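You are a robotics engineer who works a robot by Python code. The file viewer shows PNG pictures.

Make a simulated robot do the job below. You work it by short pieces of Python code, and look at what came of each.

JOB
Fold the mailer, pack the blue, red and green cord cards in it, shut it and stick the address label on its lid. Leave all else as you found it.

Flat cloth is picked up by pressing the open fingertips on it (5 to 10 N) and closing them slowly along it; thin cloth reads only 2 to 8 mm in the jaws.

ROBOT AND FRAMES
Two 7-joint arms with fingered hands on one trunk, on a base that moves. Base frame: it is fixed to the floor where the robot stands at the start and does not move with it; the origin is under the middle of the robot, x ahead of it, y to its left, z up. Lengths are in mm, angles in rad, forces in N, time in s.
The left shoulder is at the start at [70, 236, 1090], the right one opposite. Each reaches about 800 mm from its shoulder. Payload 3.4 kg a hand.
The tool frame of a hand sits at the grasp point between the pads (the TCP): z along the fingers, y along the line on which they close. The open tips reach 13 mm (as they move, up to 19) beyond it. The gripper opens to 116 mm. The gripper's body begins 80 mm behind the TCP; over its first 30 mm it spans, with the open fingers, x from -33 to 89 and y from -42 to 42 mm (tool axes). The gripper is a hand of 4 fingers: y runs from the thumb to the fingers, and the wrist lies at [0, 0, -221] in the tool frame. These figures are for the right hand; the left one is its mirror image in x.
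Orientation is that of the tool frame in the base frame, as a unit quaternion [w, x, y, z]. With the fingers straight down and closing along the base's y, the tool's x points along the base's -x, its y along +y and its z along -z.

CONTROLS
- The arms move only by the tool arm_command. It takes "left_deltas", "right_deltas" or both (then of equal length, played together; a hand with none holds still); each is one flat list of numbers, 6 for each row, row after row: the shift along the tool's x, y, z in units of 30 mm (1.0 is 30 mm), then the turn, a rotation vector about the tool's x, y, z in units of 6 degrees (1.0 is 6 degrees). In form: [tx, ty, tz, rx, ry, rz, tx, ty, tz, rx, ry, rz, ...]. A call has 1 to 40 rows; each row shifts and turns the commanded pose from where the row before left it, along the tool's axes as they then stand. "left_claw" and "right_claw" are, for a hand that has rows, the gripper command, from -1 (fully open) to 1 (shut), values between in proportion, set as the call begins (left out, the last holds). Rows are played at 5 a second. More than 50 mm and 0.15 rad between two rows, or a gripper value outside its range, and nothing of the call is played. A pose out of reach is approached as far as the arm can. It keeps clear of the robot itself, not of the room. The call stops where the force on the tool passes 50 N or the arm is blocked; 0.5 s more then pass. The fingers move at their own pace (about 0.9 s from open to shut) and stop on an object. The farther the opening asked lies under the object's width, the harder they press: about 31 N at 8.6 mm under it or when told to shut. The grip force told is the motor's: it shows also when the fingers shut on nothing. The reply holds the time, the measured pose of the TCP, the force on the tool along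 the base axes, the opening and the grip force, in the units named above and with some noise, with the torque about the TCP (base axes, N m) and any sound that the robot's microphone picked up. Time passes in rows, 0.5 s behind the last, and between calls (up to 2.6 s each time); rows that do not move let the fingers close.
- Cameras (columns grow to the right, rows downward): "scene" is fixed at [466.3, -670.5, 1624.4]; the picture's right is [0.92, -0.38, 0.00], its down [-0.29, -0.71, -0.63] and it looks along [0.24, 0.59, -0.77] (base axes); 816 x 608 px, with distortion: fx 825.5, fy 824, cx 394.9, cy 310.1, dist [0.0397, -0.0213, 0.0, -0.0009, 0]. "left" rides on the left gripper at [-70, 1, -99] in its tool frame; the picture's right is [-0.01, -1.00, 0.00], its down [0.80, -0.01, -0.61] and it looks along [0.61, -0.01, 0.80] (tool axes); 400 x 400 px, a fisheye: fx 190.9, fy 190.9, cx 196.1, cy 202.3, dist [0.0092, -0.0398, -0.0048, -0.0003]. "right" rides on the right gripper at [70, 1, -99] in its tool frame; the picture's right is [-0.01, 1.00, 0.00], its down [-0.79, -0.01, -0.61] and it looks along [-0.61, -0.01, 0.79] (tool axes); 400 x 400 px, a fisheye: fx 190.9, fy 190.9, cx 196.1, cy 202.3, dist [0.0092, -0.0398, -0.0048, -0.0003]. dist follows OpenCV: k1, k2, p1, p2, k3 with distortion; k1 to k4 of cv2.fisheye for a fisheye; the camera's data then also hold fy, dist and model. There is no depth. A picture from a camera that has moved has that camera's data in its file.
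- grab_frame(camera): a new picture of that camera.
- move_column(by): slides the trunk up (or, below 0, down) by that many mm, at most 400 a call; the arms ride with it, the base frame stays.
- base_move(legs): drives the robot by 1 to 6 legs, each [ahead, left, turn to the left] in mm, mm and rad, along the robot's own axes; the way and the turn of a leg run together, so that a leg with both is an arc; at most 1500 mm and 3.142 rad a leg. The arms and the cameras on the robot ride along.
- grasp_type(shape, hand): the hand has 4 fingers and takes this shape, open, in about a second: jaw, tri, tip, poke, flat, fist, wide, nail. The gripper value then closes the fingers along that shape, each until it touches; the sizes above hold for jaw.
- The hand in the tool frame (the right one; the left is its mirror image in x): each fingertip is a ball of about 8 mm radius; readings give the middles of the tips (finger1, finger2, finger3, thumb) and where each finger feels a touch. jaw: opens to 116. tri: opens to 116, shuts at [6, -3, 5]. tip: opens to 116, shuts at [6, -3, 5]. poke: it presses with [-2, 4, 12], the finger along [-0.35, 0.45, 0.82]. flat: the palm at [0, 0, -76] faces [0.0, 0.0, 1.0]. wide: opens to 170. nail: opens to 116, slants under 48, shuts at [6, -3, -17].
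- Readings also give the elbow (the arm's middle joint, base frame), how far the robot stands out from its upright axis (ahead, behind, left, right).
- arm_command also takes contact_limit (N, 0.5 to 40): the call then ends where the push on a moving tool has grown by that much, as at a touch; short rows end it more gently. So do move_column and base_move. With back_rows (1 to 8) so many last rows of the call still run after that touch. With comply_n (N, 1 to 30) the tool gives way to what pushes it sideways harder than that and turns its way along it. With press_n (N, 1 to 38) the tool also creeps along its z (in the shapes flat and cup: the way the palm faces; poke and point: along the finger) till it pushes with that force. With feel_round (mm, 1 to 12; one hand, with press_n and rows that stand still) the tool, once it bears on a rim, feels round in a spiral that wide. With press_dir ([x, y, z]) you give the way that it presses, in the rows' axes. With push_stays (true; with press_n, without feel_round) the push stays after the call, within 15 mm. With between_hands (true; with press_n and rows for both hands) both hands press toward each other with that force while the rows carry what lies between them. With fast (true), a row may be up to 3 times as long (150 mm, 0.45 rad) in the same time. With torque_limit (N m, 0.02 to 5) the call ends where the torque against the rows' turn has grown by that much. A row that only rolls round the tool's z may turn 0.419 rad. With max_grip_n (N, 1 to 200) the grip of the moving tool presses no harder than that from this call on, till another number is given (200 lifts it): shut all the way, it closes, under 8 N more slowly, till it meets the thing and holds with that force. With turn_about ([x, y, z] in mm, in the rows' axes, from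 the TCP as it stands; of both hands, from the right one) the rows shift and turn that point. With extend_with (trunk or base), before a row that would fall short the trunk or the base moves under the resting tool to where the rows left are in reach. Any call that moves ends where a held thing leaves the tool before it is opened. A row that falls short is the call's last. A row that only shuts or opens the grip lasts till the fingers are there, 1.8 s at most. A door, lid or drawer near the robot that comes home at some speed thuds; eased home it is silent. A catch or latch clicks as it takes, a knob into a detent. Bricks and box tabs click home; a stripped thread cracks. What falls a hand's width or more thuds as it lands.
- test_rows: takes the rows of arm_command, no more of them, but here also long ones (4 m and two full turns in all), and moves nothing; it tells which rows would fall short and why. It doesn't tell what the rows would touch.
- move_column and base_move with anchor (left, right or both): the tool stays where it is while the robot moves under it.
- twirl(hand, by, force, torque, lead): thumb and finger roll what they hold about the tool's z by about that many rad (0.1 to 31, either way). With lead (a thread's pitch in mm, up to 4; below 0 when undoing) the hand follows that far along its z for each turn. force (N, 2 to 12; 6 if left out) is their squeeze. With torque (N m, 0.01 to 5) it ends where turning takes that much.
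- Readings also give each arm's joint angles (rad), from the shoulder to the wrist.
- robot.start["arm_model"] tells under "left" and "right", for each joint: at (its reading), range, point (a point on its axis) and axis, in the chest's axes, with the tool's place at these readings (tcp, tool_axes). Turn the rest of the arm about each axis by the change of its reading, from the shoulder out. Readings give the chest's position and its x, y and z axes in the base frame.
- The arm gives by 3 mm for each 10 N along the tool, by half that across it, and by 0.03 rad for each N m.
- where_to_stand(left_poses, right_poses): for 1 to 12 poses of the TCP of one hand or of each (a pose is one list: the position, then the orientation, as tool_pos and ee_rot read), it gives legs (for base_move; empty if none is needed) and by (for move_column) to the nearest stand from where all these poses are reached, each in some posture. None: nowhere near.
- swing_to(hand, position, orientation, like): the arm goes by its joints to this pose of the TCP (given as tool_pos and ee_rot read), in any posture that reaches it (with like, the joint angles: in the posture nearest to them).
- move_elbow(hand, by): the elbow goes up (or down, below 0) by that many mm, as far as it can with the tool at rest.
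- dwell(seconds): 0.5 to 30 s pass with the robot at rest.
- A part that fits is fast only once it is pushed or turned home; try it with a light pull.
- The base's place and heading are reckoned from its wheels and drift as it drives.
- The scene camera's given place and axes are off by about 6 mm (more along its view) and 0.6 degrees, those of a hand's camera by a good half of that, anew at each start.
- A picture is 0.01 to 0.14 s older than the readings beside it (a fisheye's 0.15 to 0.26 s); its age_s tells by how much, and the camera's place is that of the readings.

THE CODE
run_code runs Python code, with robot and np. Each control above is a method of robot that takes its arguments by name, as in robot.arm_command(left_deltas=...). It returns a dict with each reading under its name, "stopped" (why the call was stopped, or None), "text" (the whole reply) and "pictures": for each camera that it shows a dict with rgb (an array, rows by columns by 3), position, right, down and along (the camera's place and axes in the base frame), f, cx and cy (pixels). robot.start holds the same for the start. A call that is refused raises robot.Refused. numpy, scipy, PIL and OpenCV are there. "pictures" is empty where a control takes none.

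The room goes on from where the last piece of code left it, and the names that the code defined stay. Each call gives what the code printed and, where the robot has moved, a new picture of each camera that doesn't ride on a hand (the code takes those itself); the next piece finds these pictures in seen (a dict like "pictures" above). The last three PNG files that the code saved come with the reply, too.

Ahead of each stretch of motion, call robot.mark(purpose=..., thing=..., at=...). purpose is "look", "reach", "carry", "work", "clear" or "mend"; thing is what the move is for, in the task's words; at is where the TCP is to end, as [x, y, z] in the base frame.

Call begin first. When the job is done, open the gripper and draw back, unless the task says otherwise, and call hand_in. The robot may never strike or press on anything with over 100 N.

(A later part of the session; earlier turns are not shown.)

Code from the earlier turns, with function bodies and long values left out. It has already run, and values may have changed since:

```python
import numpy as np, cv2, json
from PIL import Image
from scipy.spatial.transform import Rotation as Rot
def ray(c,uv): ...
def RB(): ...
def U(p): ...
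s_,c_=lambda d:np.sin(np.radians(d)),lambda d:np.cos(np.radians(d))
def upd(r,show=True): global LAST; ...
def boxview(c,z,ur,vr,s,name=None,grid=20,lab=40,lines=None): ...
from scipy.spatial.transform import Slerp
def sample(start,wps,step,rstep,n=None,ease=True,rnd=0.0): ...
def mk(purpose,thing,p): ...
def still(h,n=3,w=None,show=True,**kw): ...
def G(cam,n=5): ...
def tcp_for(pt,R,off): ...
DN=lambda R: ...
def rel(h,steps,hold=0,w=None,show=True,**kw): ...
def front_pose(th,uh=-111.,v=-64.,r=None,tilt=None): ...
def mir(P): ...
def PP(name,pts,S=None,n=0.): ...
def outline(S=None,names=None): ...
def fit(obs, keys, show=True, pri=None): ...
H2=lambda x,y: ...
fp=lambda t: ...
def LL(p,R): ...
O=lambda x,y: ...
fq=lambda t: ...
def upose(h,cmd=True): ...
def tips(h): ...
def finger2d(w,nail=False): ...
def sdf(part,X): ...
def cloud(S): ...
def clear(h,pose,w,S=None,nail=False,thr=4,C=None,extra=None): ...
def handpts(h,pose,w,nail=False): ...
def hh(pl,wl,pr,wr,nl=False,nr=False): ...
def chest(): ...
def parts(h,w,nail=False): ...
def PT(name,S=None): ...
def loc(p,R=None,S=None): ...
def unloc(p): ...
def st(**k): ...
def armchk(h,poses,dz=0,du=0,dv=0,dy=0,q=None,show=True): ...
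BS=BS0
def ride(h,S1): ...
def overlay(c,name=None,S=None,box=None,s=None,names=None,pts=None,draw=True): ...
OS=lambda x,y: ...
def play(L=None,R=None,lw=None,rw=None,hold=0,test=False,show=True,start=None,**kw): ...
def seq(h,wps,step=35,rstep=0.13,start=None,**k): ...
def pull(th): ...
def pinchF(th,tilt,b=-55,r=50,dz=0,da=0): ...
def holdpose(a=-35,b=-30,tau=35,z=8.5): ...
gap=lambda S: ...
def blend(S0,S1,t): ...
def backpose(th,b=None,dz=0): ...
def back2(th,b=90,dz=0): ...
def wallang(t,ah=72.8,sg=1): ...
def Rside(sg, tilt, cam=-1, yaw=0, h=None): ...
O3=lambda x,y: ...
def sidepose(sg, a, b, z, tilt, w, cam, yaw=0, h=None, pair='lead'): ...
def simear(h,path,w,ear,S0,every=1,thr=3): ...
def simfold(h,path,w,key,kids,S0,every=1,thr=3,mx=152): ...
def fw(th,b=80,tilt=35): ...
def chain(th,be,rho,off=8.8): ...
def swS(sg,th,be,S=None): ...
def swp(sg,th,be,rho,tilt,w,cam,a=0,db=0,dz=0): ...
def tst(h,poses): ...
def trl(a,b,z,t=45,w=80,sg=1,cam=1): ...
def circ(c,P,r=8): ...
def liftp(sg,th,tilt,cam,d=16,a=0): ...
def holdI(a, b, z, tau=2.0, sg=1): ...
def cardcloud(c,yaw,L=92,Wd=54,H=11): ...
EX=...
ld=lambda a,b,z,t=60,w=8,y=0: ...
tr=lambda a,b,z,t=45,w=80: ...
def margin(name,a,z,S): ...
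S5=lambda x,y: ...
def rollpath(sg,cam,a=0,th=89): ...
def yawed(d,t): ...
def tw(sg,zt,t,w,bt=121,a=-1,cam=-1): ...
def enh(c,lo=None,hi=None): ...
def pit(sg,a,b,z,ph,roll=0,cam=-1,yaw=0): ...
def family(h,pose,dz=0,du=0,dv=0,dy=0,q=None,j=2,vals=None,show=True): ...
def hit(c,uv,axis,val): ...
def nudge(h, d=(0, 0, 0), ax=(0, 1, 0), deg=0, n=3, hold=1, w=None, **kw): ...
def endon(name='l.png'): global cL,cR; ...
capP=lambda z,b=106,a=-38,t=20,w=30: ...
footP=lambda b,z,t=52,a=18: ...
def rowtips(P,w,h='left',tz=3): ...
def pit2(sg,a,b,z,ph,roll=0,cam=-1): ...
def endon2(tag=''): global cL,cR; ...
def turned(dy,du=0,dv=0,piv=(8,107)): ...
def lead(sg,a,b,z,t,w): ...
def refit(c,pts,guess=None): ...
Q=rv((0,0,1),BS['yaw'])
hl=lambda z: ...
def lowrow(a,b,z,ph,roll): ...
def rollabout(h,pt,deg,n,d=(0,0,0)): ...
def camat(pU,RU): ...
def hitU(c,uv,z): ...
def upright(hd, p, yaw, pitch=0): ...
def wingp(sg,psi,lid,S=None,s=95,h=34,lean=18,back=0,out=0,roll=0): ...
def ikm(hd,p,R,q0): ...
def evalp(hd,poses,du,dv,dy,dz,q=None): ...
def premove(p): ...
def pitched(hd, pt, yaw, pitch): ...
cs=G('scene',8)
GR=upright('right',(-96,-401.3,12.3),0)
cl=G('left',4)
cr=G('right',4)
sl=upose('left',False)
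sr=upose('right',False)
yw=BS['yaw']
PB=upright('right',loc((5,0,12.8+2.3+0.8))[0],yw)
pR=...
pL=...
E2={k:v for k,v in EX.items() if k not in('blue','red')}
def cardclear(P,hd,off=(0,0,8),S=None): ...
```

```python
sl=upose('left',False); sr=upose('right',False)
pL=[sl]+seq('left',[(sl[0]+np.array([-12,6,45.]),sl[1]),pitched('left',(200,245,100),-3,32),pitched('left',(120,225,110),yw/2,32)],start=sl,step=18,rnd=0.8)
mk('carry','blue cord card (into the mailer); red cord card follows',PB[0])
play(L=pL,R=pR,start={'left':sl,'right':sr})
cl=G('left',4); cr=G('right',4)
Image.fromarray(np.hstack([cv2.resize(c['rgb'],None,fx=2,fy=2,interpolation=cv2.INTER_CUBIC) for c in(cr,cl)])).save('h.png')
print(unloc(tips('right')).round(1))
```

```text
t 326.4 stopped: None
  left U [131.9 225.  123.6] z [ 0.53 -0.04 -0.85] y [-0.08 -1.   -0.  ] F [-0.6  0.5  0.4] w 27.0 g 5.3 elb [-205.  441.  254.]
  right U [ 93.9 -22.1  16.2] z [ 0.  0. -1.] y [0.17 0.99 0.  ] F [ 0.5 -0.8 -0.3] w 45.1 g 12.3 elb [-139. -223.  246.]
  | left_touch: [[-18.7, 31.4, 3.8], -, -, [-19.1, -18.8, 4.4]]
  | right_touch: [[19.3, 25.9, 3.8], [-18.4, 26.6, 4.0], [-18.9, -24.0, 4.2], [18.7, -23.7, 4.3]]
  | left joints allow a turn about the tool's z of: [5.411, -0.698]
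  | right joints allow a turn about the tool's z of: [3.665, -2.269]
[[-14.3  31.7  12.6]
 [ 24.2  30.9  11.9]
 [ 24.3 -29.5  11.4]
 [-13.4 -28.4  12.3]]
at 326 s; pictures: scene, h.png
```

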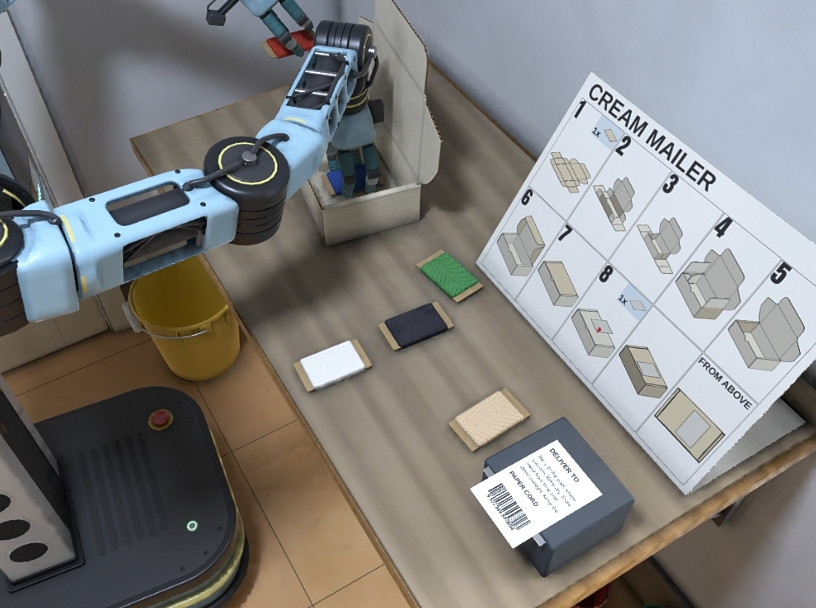

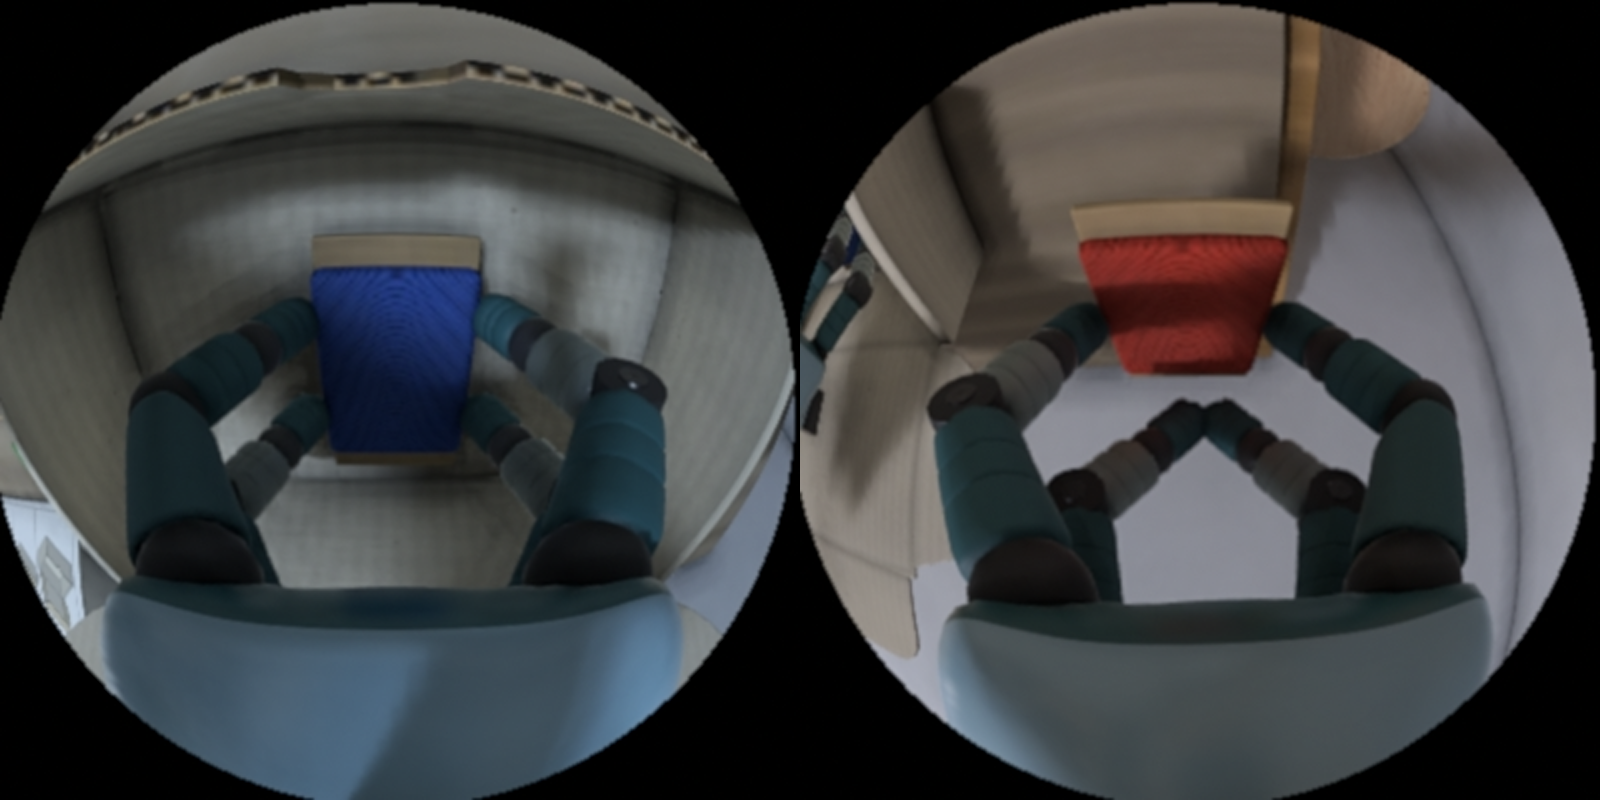

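```python
o=U(cs['position']); d=ray(cs,(590,72))@RB(); top=o+d*(-266-o[1])/d[1]; print('stand top',top.round())
EX['stand']=np.array([(160+(top[0]-160)*t,v,top[2]*t) for t in np.linspace(0,1,90) for v in np.arange(-266,-700,-5.)])
E2={k:v for k,v in EX.items() if k not in('blue','red','green')}
sl=upose('left',False); sr=upose('right',False); yw=BS['yaw']
GG=np.array([115,-266.5,0])+12*np.array([c_(97.3),s_(97.3),0])
s1=(sr[0]+np.array([0,0,-1.]),sr[1])
pR=[s1]+seq('right',[upright('right',sr[0]+np.array([-3,-5,100.]),yw+8),upright('right',(70,-170,122),45),upright('right',(92,-250,100),88),upright('right',GG+[-4,0,54],97.3)],start=s1,step=36,rstep=0.14,rnd=0.7)
off=-6  # card sits 6 mm toward the hand's right
PRd=lambda z:pitched('left',loc((5,-off,z))[0],yw,32)
pL=[sl]*3+seq('left',[pitched('left',loc((0,70,108))[0],yw,32),PRd(95),PRd(42)],start=sl,step=24,rnd=0.8)+[PRd(30),PRd(23.5)]
print(len(pL),len(pR))
for i in range(max(len(pL),len(pR))):
    A=pL[min(i,len(pL)-1)]; B=pR[min(i,len(pR)-1)]
    print(i,'R',B[0].round(),clear('right',B,62,thr=16,extra=E2)[:2],'L',unloc(A[0]).round(),clear('left',A,48,thr=14)[:2],hh(A,48,B,62)[0])
print(clear('right',upright('right',GG+[-1.5,0,13],97.3),60,thr=20,extra=E2))
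play(L=pL,R=pR,start={'left':sl,'right':sr},test=True)
```

```text
stand top [ 308. -266.  267.]
19 18
0 R [ 94. -22.  15.] [(1.3, 'base', 'f3d'), (1.4, 'base', 'f2d')] L [  0. 250. 124.] [] 145.0
1 R [ 93. -23.  32.] [] L [  0. 250. 124.] [] 142.1
2 R [ 92. -25.  67.] [] L [  0. 250. 124.] [] 132.2
3 R [ 91. -28. 100.] [] L [  1. 239. 124.] [] 119.9
4 R [ 89. -41. 116.] [] L [  3. 216. 123.] [] 108.2
5 R [ 85. -64. 118.] [] L [  5. 193. 123.] [] 107.7
6 R [ 82. -88. 119.] [] L [  6. 170. 123.] [] 109.4
7 R [  79. -111.  120.] [] L [  8. 147. 123.] [] 111.9
8 R [  75. -135.  121.] [(13.5, 'wR', 'f3p'), (14.5, 'wR', 'f3m')] L [ 10. 124. 123.] [] 115.0
9 R [  72. -158.  121.] [(9.8, 'wR', 'f3p'), (10.8, 'wR', 'f3m')] L [ 11. 101. 123.] [] 119.3
10 R [  72. -177.  120.] [(6.0, 'wR', 'f3p'), (7.0, 'wR', 'f3m')] L [ 13.  78. 122.] [] 119.6
11 R [  76. -192.  116.] [(4.9, 'wR', 'f3p'), (5.9, 'wR', 'f3m')] L [ 15.  55. 119.] [] 115.9
12 R [  80. -206.  112.] [(8.2, 'wR', 'f3p'), (9.0, 'wR', 'f3m')] L [ 16.  33. 115.] [] 109.6
13 R [  84. -220.  108.] [(13.4, 'wR', 'body'), (13.7, 'wR', 'f3p')] L [ 18.  14. 107.] [] 105.9
14 R [  88. -235.  104.] [] L [18.  6. 91.] [] 117.6
15 R [  93. -247.   95.] [] L [18.  6. 68.] [] 135.8
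16 R [ 103. -253.   70.] [] L [18.  6. 56.] [] 135.3
17 R [ 109. -255.   54.] [] L [18.  6. 44.] [] 135.4
18 R [ 109. -255.   54.] [] L [18.  6. 38.] [] 137.9
[(1.3, 'table', 'f2d'), (1.6, 'table', 'f3d'), (1.6, 'table', 'thd'), (1.8, 'table', 'f1d'), (2.2, 'stand', 'thd'), (4.2, 'stand', 'thm'), (8.1, 'black', 'f1d'), (8.4, 'stand', 'thp'), (11.9, 'black', 'f1m'), (17.9, 'table', 'f2m'), (17.9, 'table', 'thm'), (18.0, 'table', 'f1m'), (18.2, 'table', 'f3m')]
19 rows: ['every row is in reach', 'left fingertips at the last pose, as now bent (base frame): [[773.0, 227.0, 787.0], [805.0, 257.0, 808.0], [806.0, 269.0, 808.0], [774.0, 289.0, 788.0]]', 'right fingertips at the last pose, as now bent (base frame): [[793.0, 5.0, 814.0], [783.0, 42.0, 814.0], [842.0, 57.0, 813.0], [851.0, 21.0, 814.0]]']
at 326 s; pictures: scene
```

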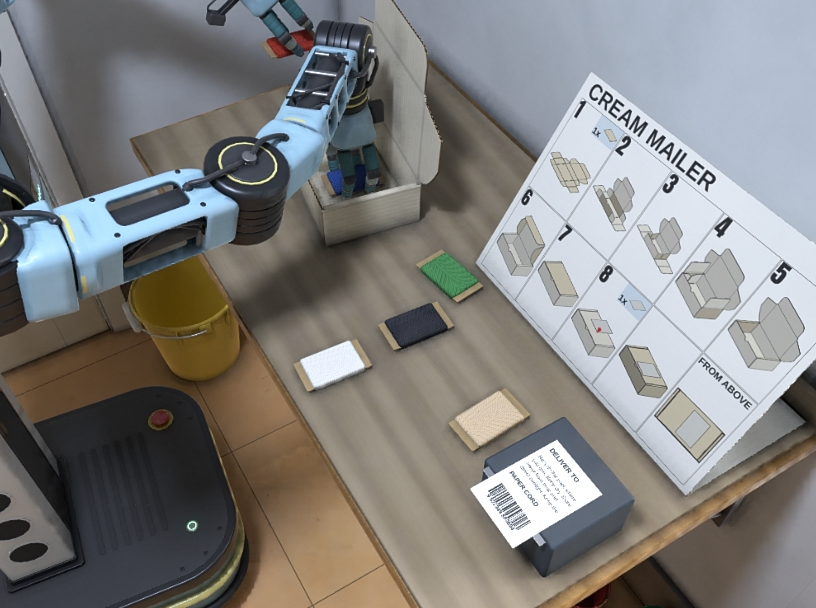

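```python
pR=[s1]+seq('right',[upright('right',sr[0]+np.array([-6,-5,100.]),yw+8),upright('right',(50,-175,122),45),upright('right',(80,-255,100),88),upright('right',GG+[-5,0,52],97.3)],start=s1,step=36,rstep=0.14,rnd=0.7)
pL[-1]=PRd(22.3)
print(min([c for B in pR[2:] for c in clear('right',B,62,thr=40,extra=E2)]))
mk('carry','red cord card (into the mailer); right hand on to the green cord card',pL[-1][0])
play(L=pL,R=pR,rw=60,start={'left':sl,'right':sr})
cl=G('left',4); cr=G('right',8); cs=G('scene',6)
Image.fromarray(np.hstack([cv2.resize(c['rgb'],None,fx=2,fy=2,interpolation=cv2.INTER_CUBIC) for c in(cr,cl)])).save('h.png')
a=boxview(cr,4.5,(60,190),(-330,-200),5.5,grid=10,lab=20); b=boxview(cr,0,(60,190),(-330,-200),5.5,grid=10,lab=20)
Image.fromarray(np.hstack([a,b])).save('a.png')
print(unloc(tips('left')).round(1))
```

```text
(21.2, 'wR', 'f3p')
t 332.4 stopped: None
  left U [108.7 -20.6  37.7] z [ 0.53 -0.1  -0.85] y [-0.18 -0.98  0.01] F [ 1.1  0.2 -0.2] w 26.8 g 5.5 elb [-108.  288.  198.]
  right U [ 107.8 -254.2   49.9] z [-0.  0. -1.] y [-0.99 -0.13  0.  ] F [ 0.  -0.6  0.5] w 60.7 g 0.1 elb [-171. -387.  264.]
  | left_touch: [[-19.0, 30.8, 4.5], -, -, [-17.9, -19.1, 3.6]]
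  | left joints allow a turn about the tool's z of: [6.283, -0.698]
  | right joints allow a turn about the tool's z of: [5.76, -0.175]
[[  4.8 -32.4  23.4]
 [ 37.2  -1.3  44.9]
 [ 36.8  10.3  44.6]
 [  6.4  29.2  24.5]]
at 332 s; pictures: scene, h.png, a.png
```

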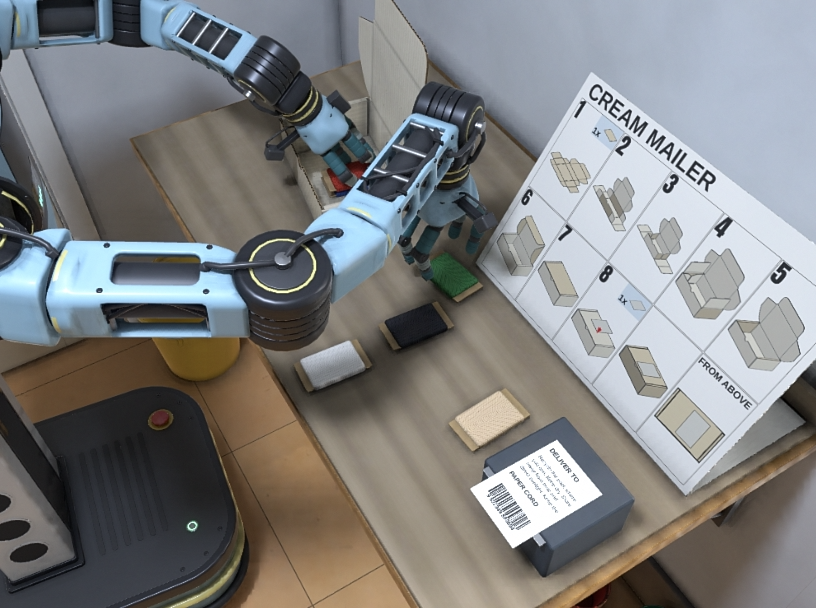

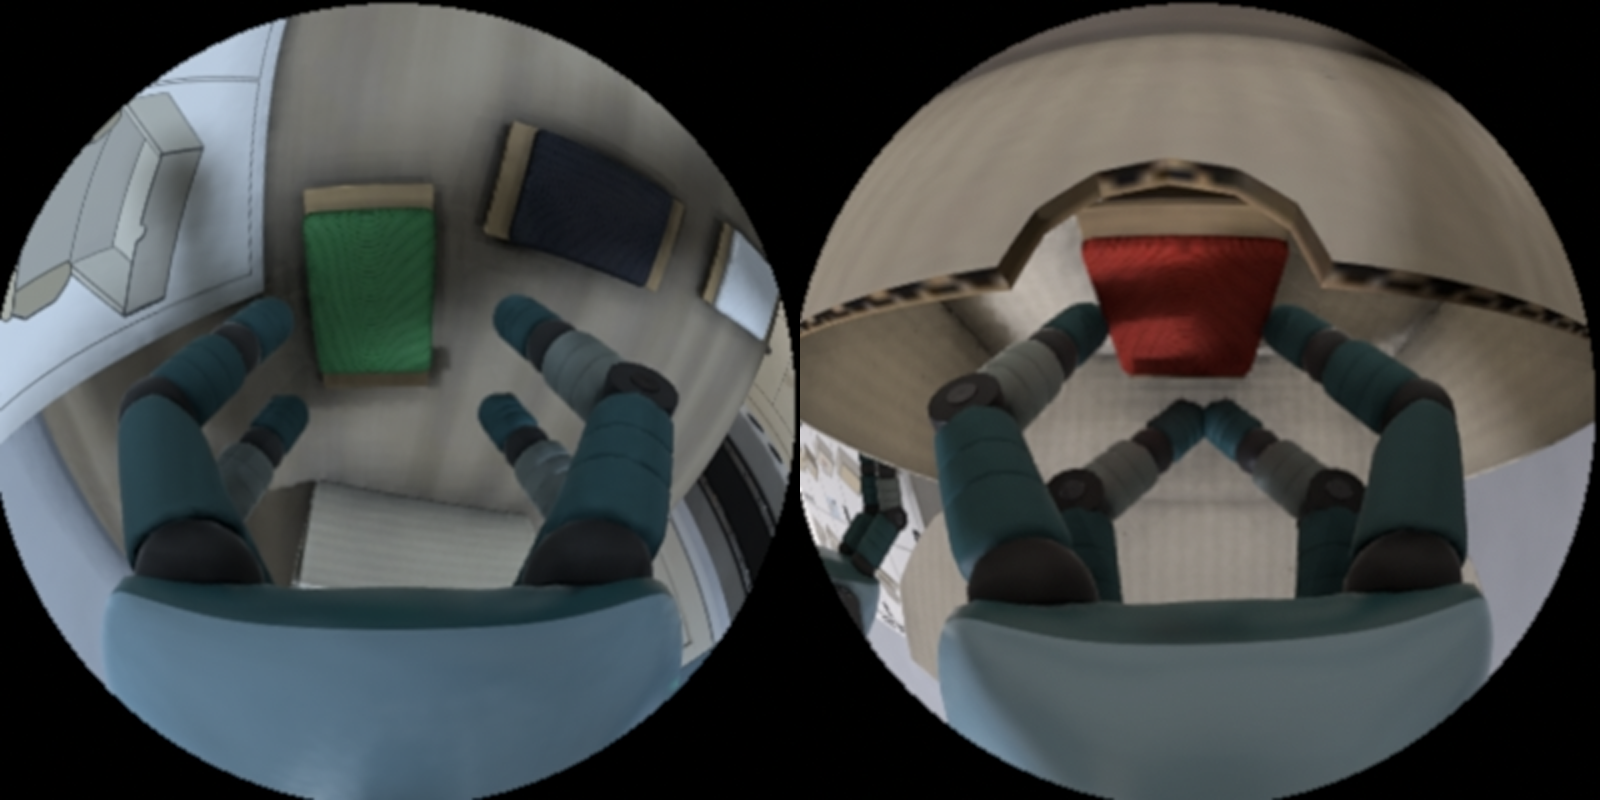

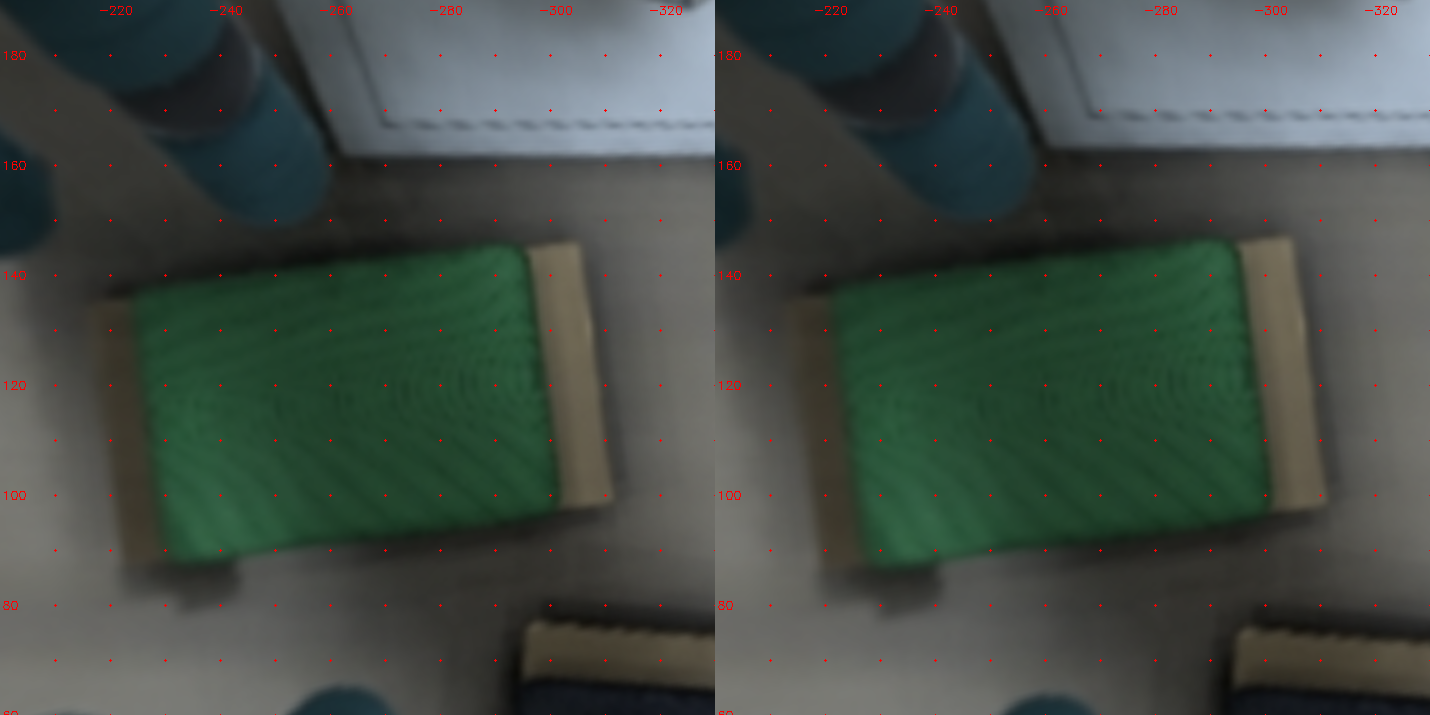

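```python
sl=upose('left',False); sr=upose('right',False)
GR=upright('right',(114.2,-252.2,12.6),97.2)
pR=sample(sr,[upright('right',(113.5,-252.4,32),97.2),GR],35,.13,n=5)[0]
pL=[(sl[0]+np.array([0,0,-z]),sl[1]) for z in(1.2,2.6)]
mk('reach','green cord card',GR[0])
play(L=pL,R=pR,start={'left':sl,'right':sr})
print(tips('right').round(1),unloc(tips('left')).round(1))
# where the left hand goes next: over the left wing
for dz in(0,60,110):
    print(dz,evalp('left',[('up',pitched('left',loc((-5,10,115))[0],yw,25)),('w-',wingp(1,0,0,back=70)),('w0',wingp(1,0,0))],0,0,0,dz))
```

```text
t 334.0 stopped: None
  left U [107.6 -20.7  35.2] z [ 0.53 -0.1  -0.85] y [-0.18 -0.98  0.01] F [1.2 0.6 1.1] w 26.9 g 5.1 elb [-107.  290.  196.]
  right U [ 116.  -253.7   14.8] z [-0. -0. -1.] y [-0.99 -0.13  0.  ] F [0.2 0.7 0.1] w 60.7 g 0.0 elb [-169. -378.  245.]
  | left_touch: [[-18.8, 30.8, 4.5], -, -, [-17.7, -18.9, 4.2]]
  | left joints allow a turn about the tool's z of: [6.283, -0.698]
  | right joints allow a turn about the tool's z of: [5.76, -0.175]
[[  79.5 -277.3    9.7]
 [  75.6 -239.4    8.6]
 [ 151.3 -230.     9.7]
 [ 155.7 -267.2    9.9]] [[  3.5 -33.1  21.5]
 [ 36.1  -1.6  42.4]
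 [ 35.8  10.   42.1]
 [  5.3  29.   22. ]]
0 up:0.33(j7) v283 | w-:E8 0.19(j4) v204 | w0:0.40(j6) v226
60 up:0.38(j7) v279 | w-:0.21(j6) v218 | w0:0.43(j6) v247
110 up:0.41(j7) v276 | w-:0.39(j6) v240 | w0:0.53(j6) v247
at 334 s; pictures: scene
```

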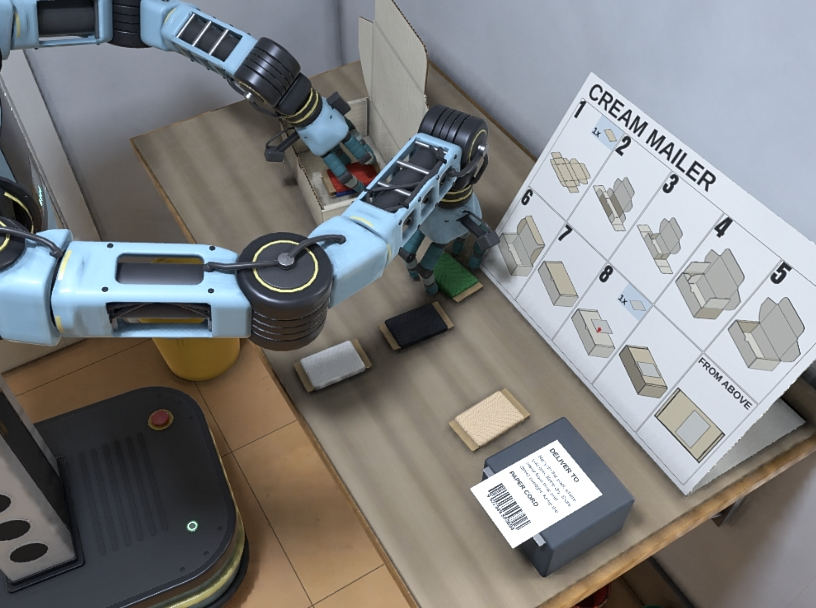

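```python
fit([(cs,(367.5,97),'oL',(73.5,179))],['z'],show=False); BS['z']=0.
BS.update(B=86.0)
sl=upose('left',False); sr=upose('right',False)
WL=wingp(1,0,0,h=105); WL=(WL[0]+np.array([0,0,-75.]),WL[1])
mid=Slerp([0,1],Rot.from_matrix([sl[1],WL[1]]))
pL=[sl]+seq('left',[(sl[0]+Q@np.array([-14,0,92.]),sl[1]),(loc((5,130,128))[0],mid(.45).as_matrix()),(loc((30,205,115))[0],mid(.82).as_matrix()),WL],start=sl,step=34,rstep=0.14,rnd=0.7)
pR=[(sr[0]+np.array([0,0,-1.6]),sr[1])]
print(len(pL),min([c for A in pL[4:] for c in clear('left',A,72,thr=40)]),tst('left',pL)); armchk('left',pL[::3]+[WL])
r=play(L=pL,R=pR,start={'left':sl,'right':sr},test=True)
if 'short' not in r['text'].split('\n')[0]:
    mk('clear','red cord card (left hand); right hand grips the green cord card',WL[0])
    play(L=pL,R=pR,lw=70,rw=0,start={'left':sl,'right':sr})
    print(tips('right').round(1))
    cr=G('right',4); cl=G('left',6)
    Image.fromarray(np.hstack([cv2.resize(c['rgb'],None,fx=2,fy=2,interpolation=cv2.INTER_CUBIC) for c in(cr,cl)])).save('h.png')
```

```text
17 (14.3, 'wL', 'f3d') left hand would fall short: row 17 (row 17: the arm is stretched; short by 5.0 mm and 0.017 rad; no clear posture reaches the last pose from here; it does with the base 100.0 mm ahead and 0.0 to the left; it does with the tool tur
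  e 0.0 [ 1.15  0.48 -1.31  1.77 -2.43  1.46  2.72] elb [-106.  289.  193.] wr [ -9.   1. 222.]
  e 0.0 [ 1.27  0.49 -1.21  1.85 -2.3   1.62  2.71] elb [-97. 291. 223.] wr [-20.   7. 299.]
  e 0.0 [ 1.25  0.73 -1.1   1.9  -2.05  1.49  2.22] elb [-121.  352.  232.] wr [  9.  92. 321.]
  e 0.0 [ 1.21  0.88 -0.99  1.76 -1.77  1.46  1.56] elb [-145.  387.  236.] wr [ 57. 178. 328.]
  e 0.0 [ 1.25  0.82 -0.97  1.41 -1.62  1.59  0.92] elb [-134.  375.  241.] wr [122. 232. 325.]
  e 0.0 [ 1.44  0.44 -1.08  0.61 -1.67  1.73  0.18] elb [-86. 279. 270.] wr [214. 236. 304.]
  e 3.8 [ 1.54  0.24 -1.11  0.2  -1.72  1.71 -0.07] elb [-78. 223. 294.] wr [227. 230. 298.]
17 rows: ['left hand would fall short: row 17 (row 17: the arm is stretched; short by 5.0 mm and 0.017 rad; no clear posture reaches the last pose from here; it does with the base 100.0 mm ahead and 0.0 to the left; it does with the tool turned by [0.0, -0.244, 0.087] rad about the base axes; with extend_with the robot looks for a place from which the rows are in reach)', 'left fingertips at the last pose, as now bent (base frame): [[823.0, 480.0, 844.0], [854.0, 442.0, 854.0], [866.0, 442.0, 853.0], [884.0, 477.0, 840.0]]', 'right fingertips at the last pose, as now bent (base frame): [[791.0, 5.0, 772.0], [782.0, 42.0, 772.0], [856.0, 62.0, 772.0], [865.0, 26.0, 772.0]]']
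at 334 s; pictures: scene
```

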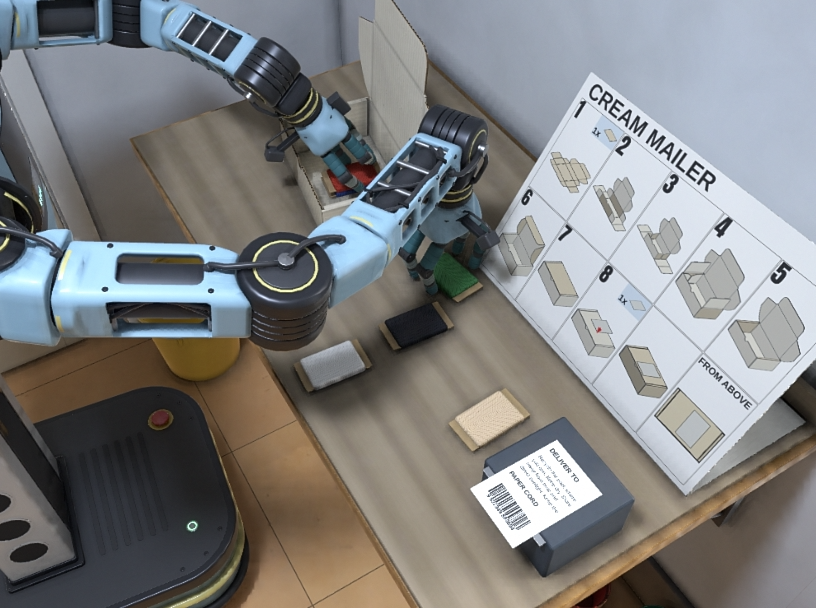

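```python
WL=wingp(1,0,0,h=108,roll=-16); WL=(WL[0]+np.array([0,0,-75.]),WL[1])
mid=Slerp([0,1],Rot.from_matrix([sl[1],WL[1]]))
pL=[sl]+seq('left',[(sl[0]+Q@np.array([-14,0,92.]),sl[1]),(loc((0,135,128))[0],mid(.45).as_matrix()),(loc((25,212,115))[0],mid(.82).as_matrix()),WL],start=sl,step=34,rstep=0.14,rnd=0.7)
print(len(pL),min([c for A in pL[4:] for c in clear('left',A,72,thr=40)])); armchk('left',pL[::3]+[WL])
r=play(L=pL,R=pR,start={'left':sl,'right':sr},test=True)
if 'short' not in r['text'].split('\n')[0]:
    mk('clear','red cord card (left hand); right hand grips the green cord card',WL[0])
    play(L=pL,R=pR,lw=70,rw=0,start={'left':sl,'right':sr})
    print(tips('right').round(1))
    cr=G('right',4); cl=G('left',6)
    Image.fromarray(np.hstack([cv2.resize(c['rgb'],None,fx=2,fy=2,interpolation=cv2.INTER_CUBIC) for c in(cr,cl)])).save('h.png')
```

```text
16 (23.8, 'wL', 'f3d')
  e 0.0 [ 1.15  0.48 -1.31  1.77 -2.43  1.46  2.72] elb [-106.  289.  193.] wr [ -9.   1. 222.]
  e 0.0 [ 1.27  0.49 -1.21  1.85 -2.3   1.62  2.71] elb [-97. 292. 224.] wr [-20.   7. 300.]
  e 0.0 [ 1.25  0.77 -1.12  1.95 -2.1   1.48  2.22] elb [-126.  361.  235.] wr [ -2.  96. 317.]
  e 0.0 [ 1.21  0.98 -1.04  1.88 -1.84  1.36  1.56] elb [-162.  407.  242.] wr [ 33. 186. 320.]
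  e 0.0 [ 1.21  0.98 -1.01  1.61 -1.67  1.41  0.89] elb [-161.  407.  243.] wr [ 88. 247. 317.]
  e 0.0 [ 1.32  0.68 -1.07  1.07 -1.67  1.47  0.32] elb [-112.  341.  246.] wr [172. 241. 294.]
  e 0.0 [ 1.32  0.68 -1.07  1.07 -1.67  1.47  0.32] elb [-112.  341.  246.] wr [172. 241. 294.]
16 rows: ['every row is in reach', 'left fingertips at the last pose, as now bent (base frame): [[825.0, 480.0, 834.0], [855.0, 445.0, 852.0], [867.0, 446.0, 854.0], [885.0, 482.0, 846.0]]', 'right fingertips at the last pose, as now bent (base frame): [[791.0, 5.0, 772.0], [782.0, 42.0, 772.0], [856.0, 62.0, 772.0], [865.0, 26.0, 772.0]]']
t 338.1 stopped: None
  left U [210.7 170.6  89.8] z [ 0.16 -0.32 -0.93] y [-0.98  0.07 -0.19] F [-0.6 -0.4  0.6] w 70.2 g 0.1 elb [-115.  338.  252.]
  right U [ 116.  -253.3   13. ] z [-0. -0. -1.] y [-0.99 -0.13  0.  ] F [0.1 0.2 0.4] w 44.7 g 12.1 elb [-167. -379.  247.]
  | right_touch: [[18.6, 25.8, 4.3], [-18.1, 26.8, 4.4], [-19.2, -24.3, 4.0], [18.0, -24.1, 3.8]]
  | left joints allow a turn about the tool's z of: [3.316, -2.618]
  | right joints allow a turn about the tool's z of: [5.76, -0.175]
[[  87.2 -276.4    8. ]
 [  82.6 -238.7    7.7]
 [ 143.1 -230.5    8.8]
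 [ 147.1 -267.4    8.9]]
at 338 s; pictures: scene, h.png
```

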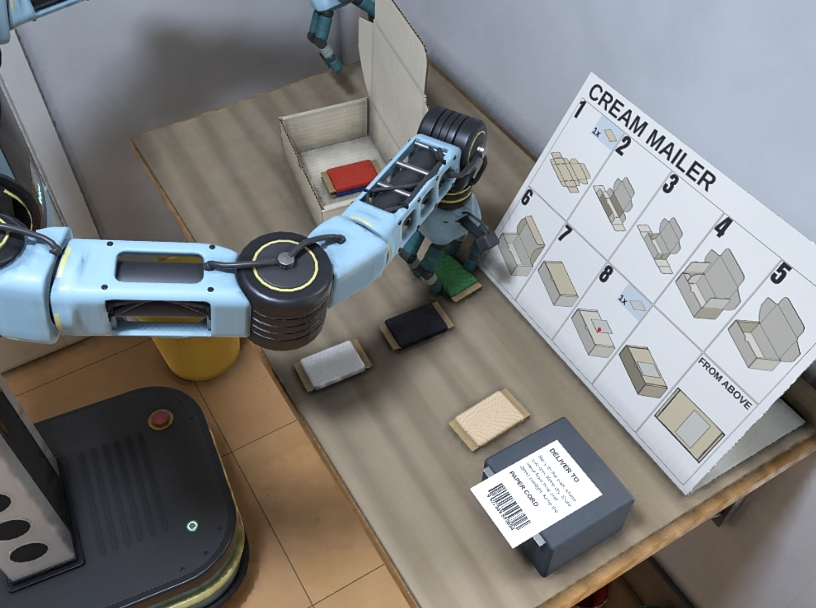

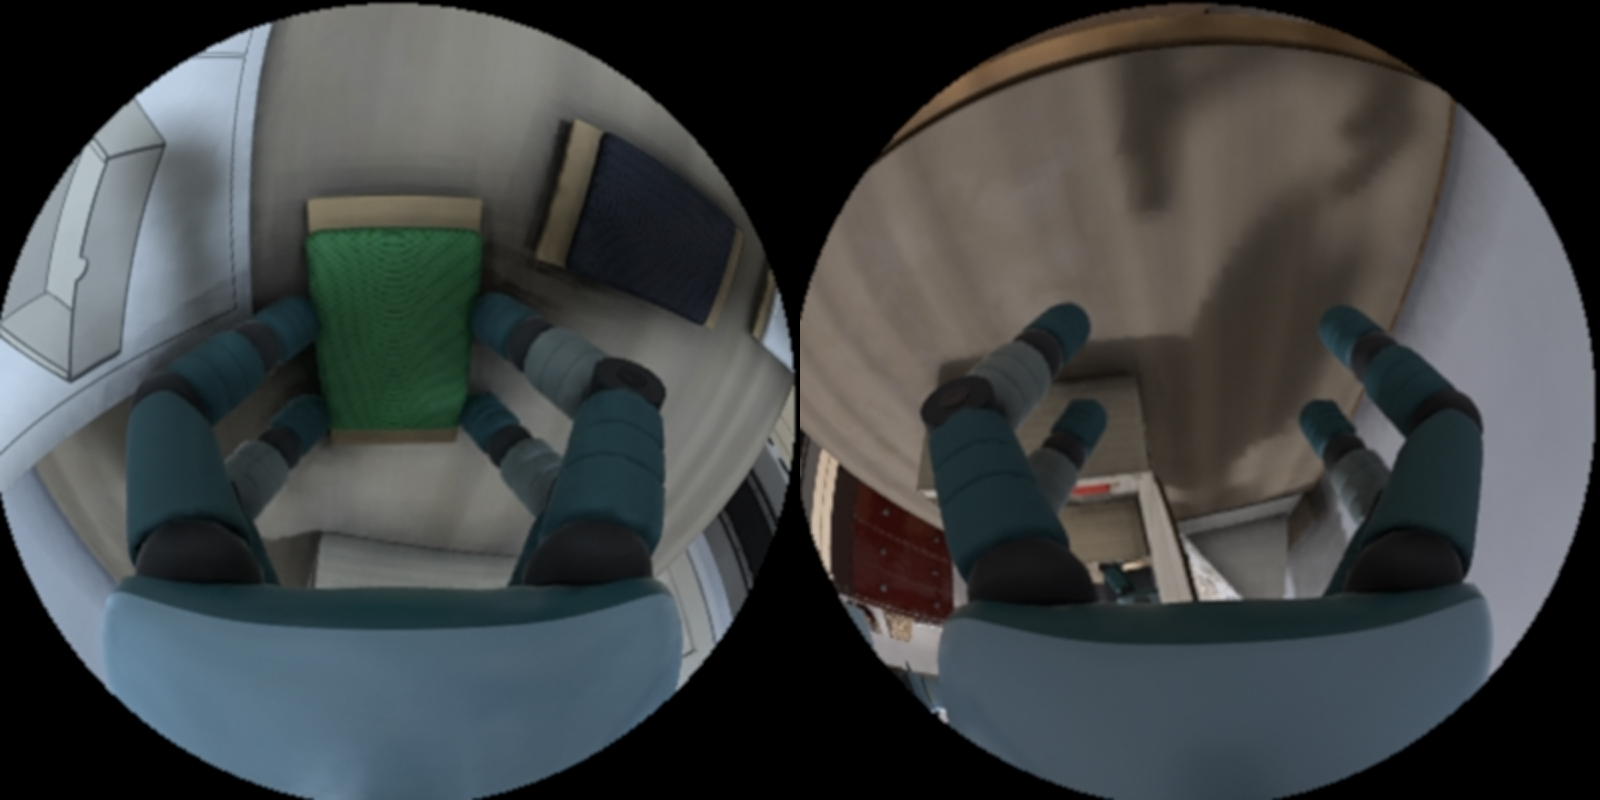

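```python
sr=upose('right',False)
PG=lambda z,b=-1,a=14:upright('right',loc((a,b,z))[0],yw)
pR=seq('right',[upright('right',sr[0]+np.array([-12,0,45.]),95),upright('right',(72,-250,105),84),upright('right',(48,-175,126),42),PG(122,-14,8),PG(60)],start=sr,step=36,rstep=0.14,rnd=0.7)+[PG(46),PG(38.2)]
A=upose('left',False)
for P in pR: print(P[0].round(),clear('right',P,48,thr=16,extra=E2)[:2],cardclear(P,'right',(12,0,8)),hh(A,70,P,48)[0])
t=tst('right',pR); print(t)
if 'short' not in t:
    mk('carry','green cord card (into the mailer)',pR[-1][0])
    play(R=pR,start={'right':sr})
    cr=G('right',4); overlay(cr,'r.png'); print(unloc(tips('right')).round(1))
```

```text
[ 112. -253.   30.] [(15.7, 'black', 'f1d'), (15.9, 'stand', 'thd')] 75.3 351.6
[ 100. -253.   62.] [] 63.7 357.3
[  82. -251.   90.] [] 56.2 359.9
[  70. -243.  106.] [] 53.4 356.0
[  65. -229.  111.] [] 49.1 345.5
[  61. -216.  115.] [] 47.1 332.4
[  57. -202.  119.] [] 47.7 320.3
[  52. -188.  122.] [] 44.8 309.2
[  50. -173.  125.] [] 43.8 296.4
[  55. -153.  125.] [] 43.9 272.4
[  62. -133.  125.] [] 43.3 247.2
[  69. -112.  124.] [] 42.7 223.1
[ 76. -92. 124.] [] 41.7 200.2
[ 83. -71. 123.] [] 40.3 178.0
[ 90. -51. 122.] [] 39.5 156.6
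[ 96. -36. 108.] [] 37.3 141.2
[100. -28.  77.] [] 28.8 126.7
[103. -25.  60.] [] 29.0 120.3
[103. -25.  46.] [] 28.1 119.4
[103. -25.  38.] [(15.6, 'lid', 'bbox')] 27.5 119.5
every row is in reach
t 342.8 stopped: None
  left U [211.  170.9  89.3] z [ 0.16 -0.32 -0.93] y [-0.98  0.07 -0.19] F [0.2 1.  0.3] w 70.2 g 0.1 elb [-114.  339.  252.]
  right U [ 99.8 -26.2  39.7] z [ 0.01  0.   -1.  ] y [0.17 0.98 0.  ] F [-0.1  0.4 -0.3] w 44.7 g 12.4 elb [-139. -224.  257.]
  | right_touch: [[19.2, 25.6, 4.7], [-19.0, 24.7, 4.6], [-19.0, -25.6, 3.9], [17.7, -24.8, 4.0]]
  | right joints allow a turn about the tool's z of: [3.665, -2.269]
[[ -7.7  29.1  34.6]
 [ 30.3  28.7  34.6]
 [ 30.4 -32.4  35.6]
 [ -6.7 -31.4  35.4]]
at 343 s; pictures: scene, r.png
```

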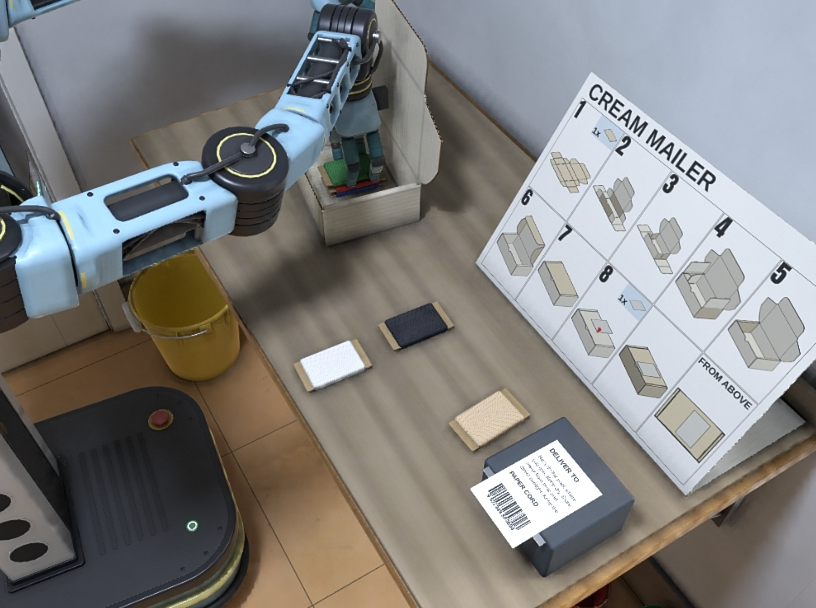

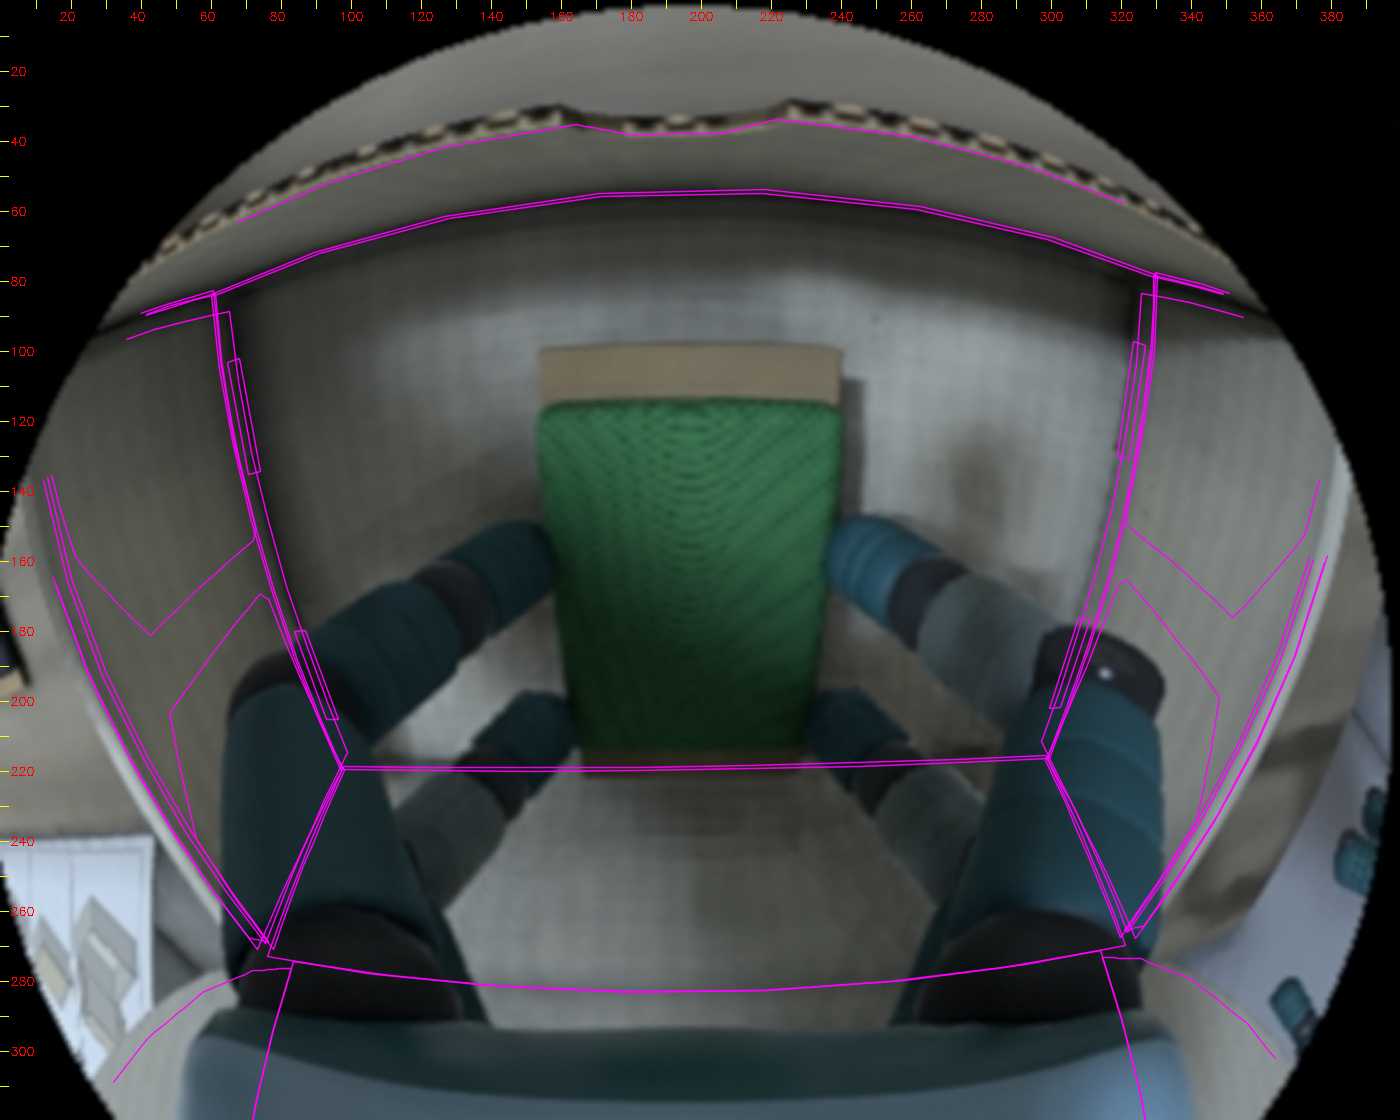

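```python
rel('right',[(0,0,-2.2)],show=False)
mk('clear','green cord card',upose('right',False)[0]+np.array([0,0,100.]))
still('right',1,w=62,show=False)
upd(robot.move_column(by=100.))
cs=G('scene',8); overlay(cs,'s.png',box=(230,0,490,300),s=3.8)
cr=G('right',6); overlay(cr,'r.png'); cl=G('left',6); overlay(cl,'l.png',box=(0,60,400,400))
```

```text
t 347.0 stopped: None
  left U [210.6 170.9 186.4] z [ 0.16 -0.32 -0.93] y [-0.98  0.07 -0.19] F [-0.4 -0.5 -0.6] w 70.2 g 0.1 elb [-112.  337.  351.]
  right U [ 99.4 -24.7 136.9] z [ 0.  0. -1.] y [0.18 0.98 0.  ] F [-0.  -0.9  0.3] w 61.4 g 0.0 elb [-139. -219.  357.]
at 347 s; pictures: scene, s.png, r.png, l.png
```

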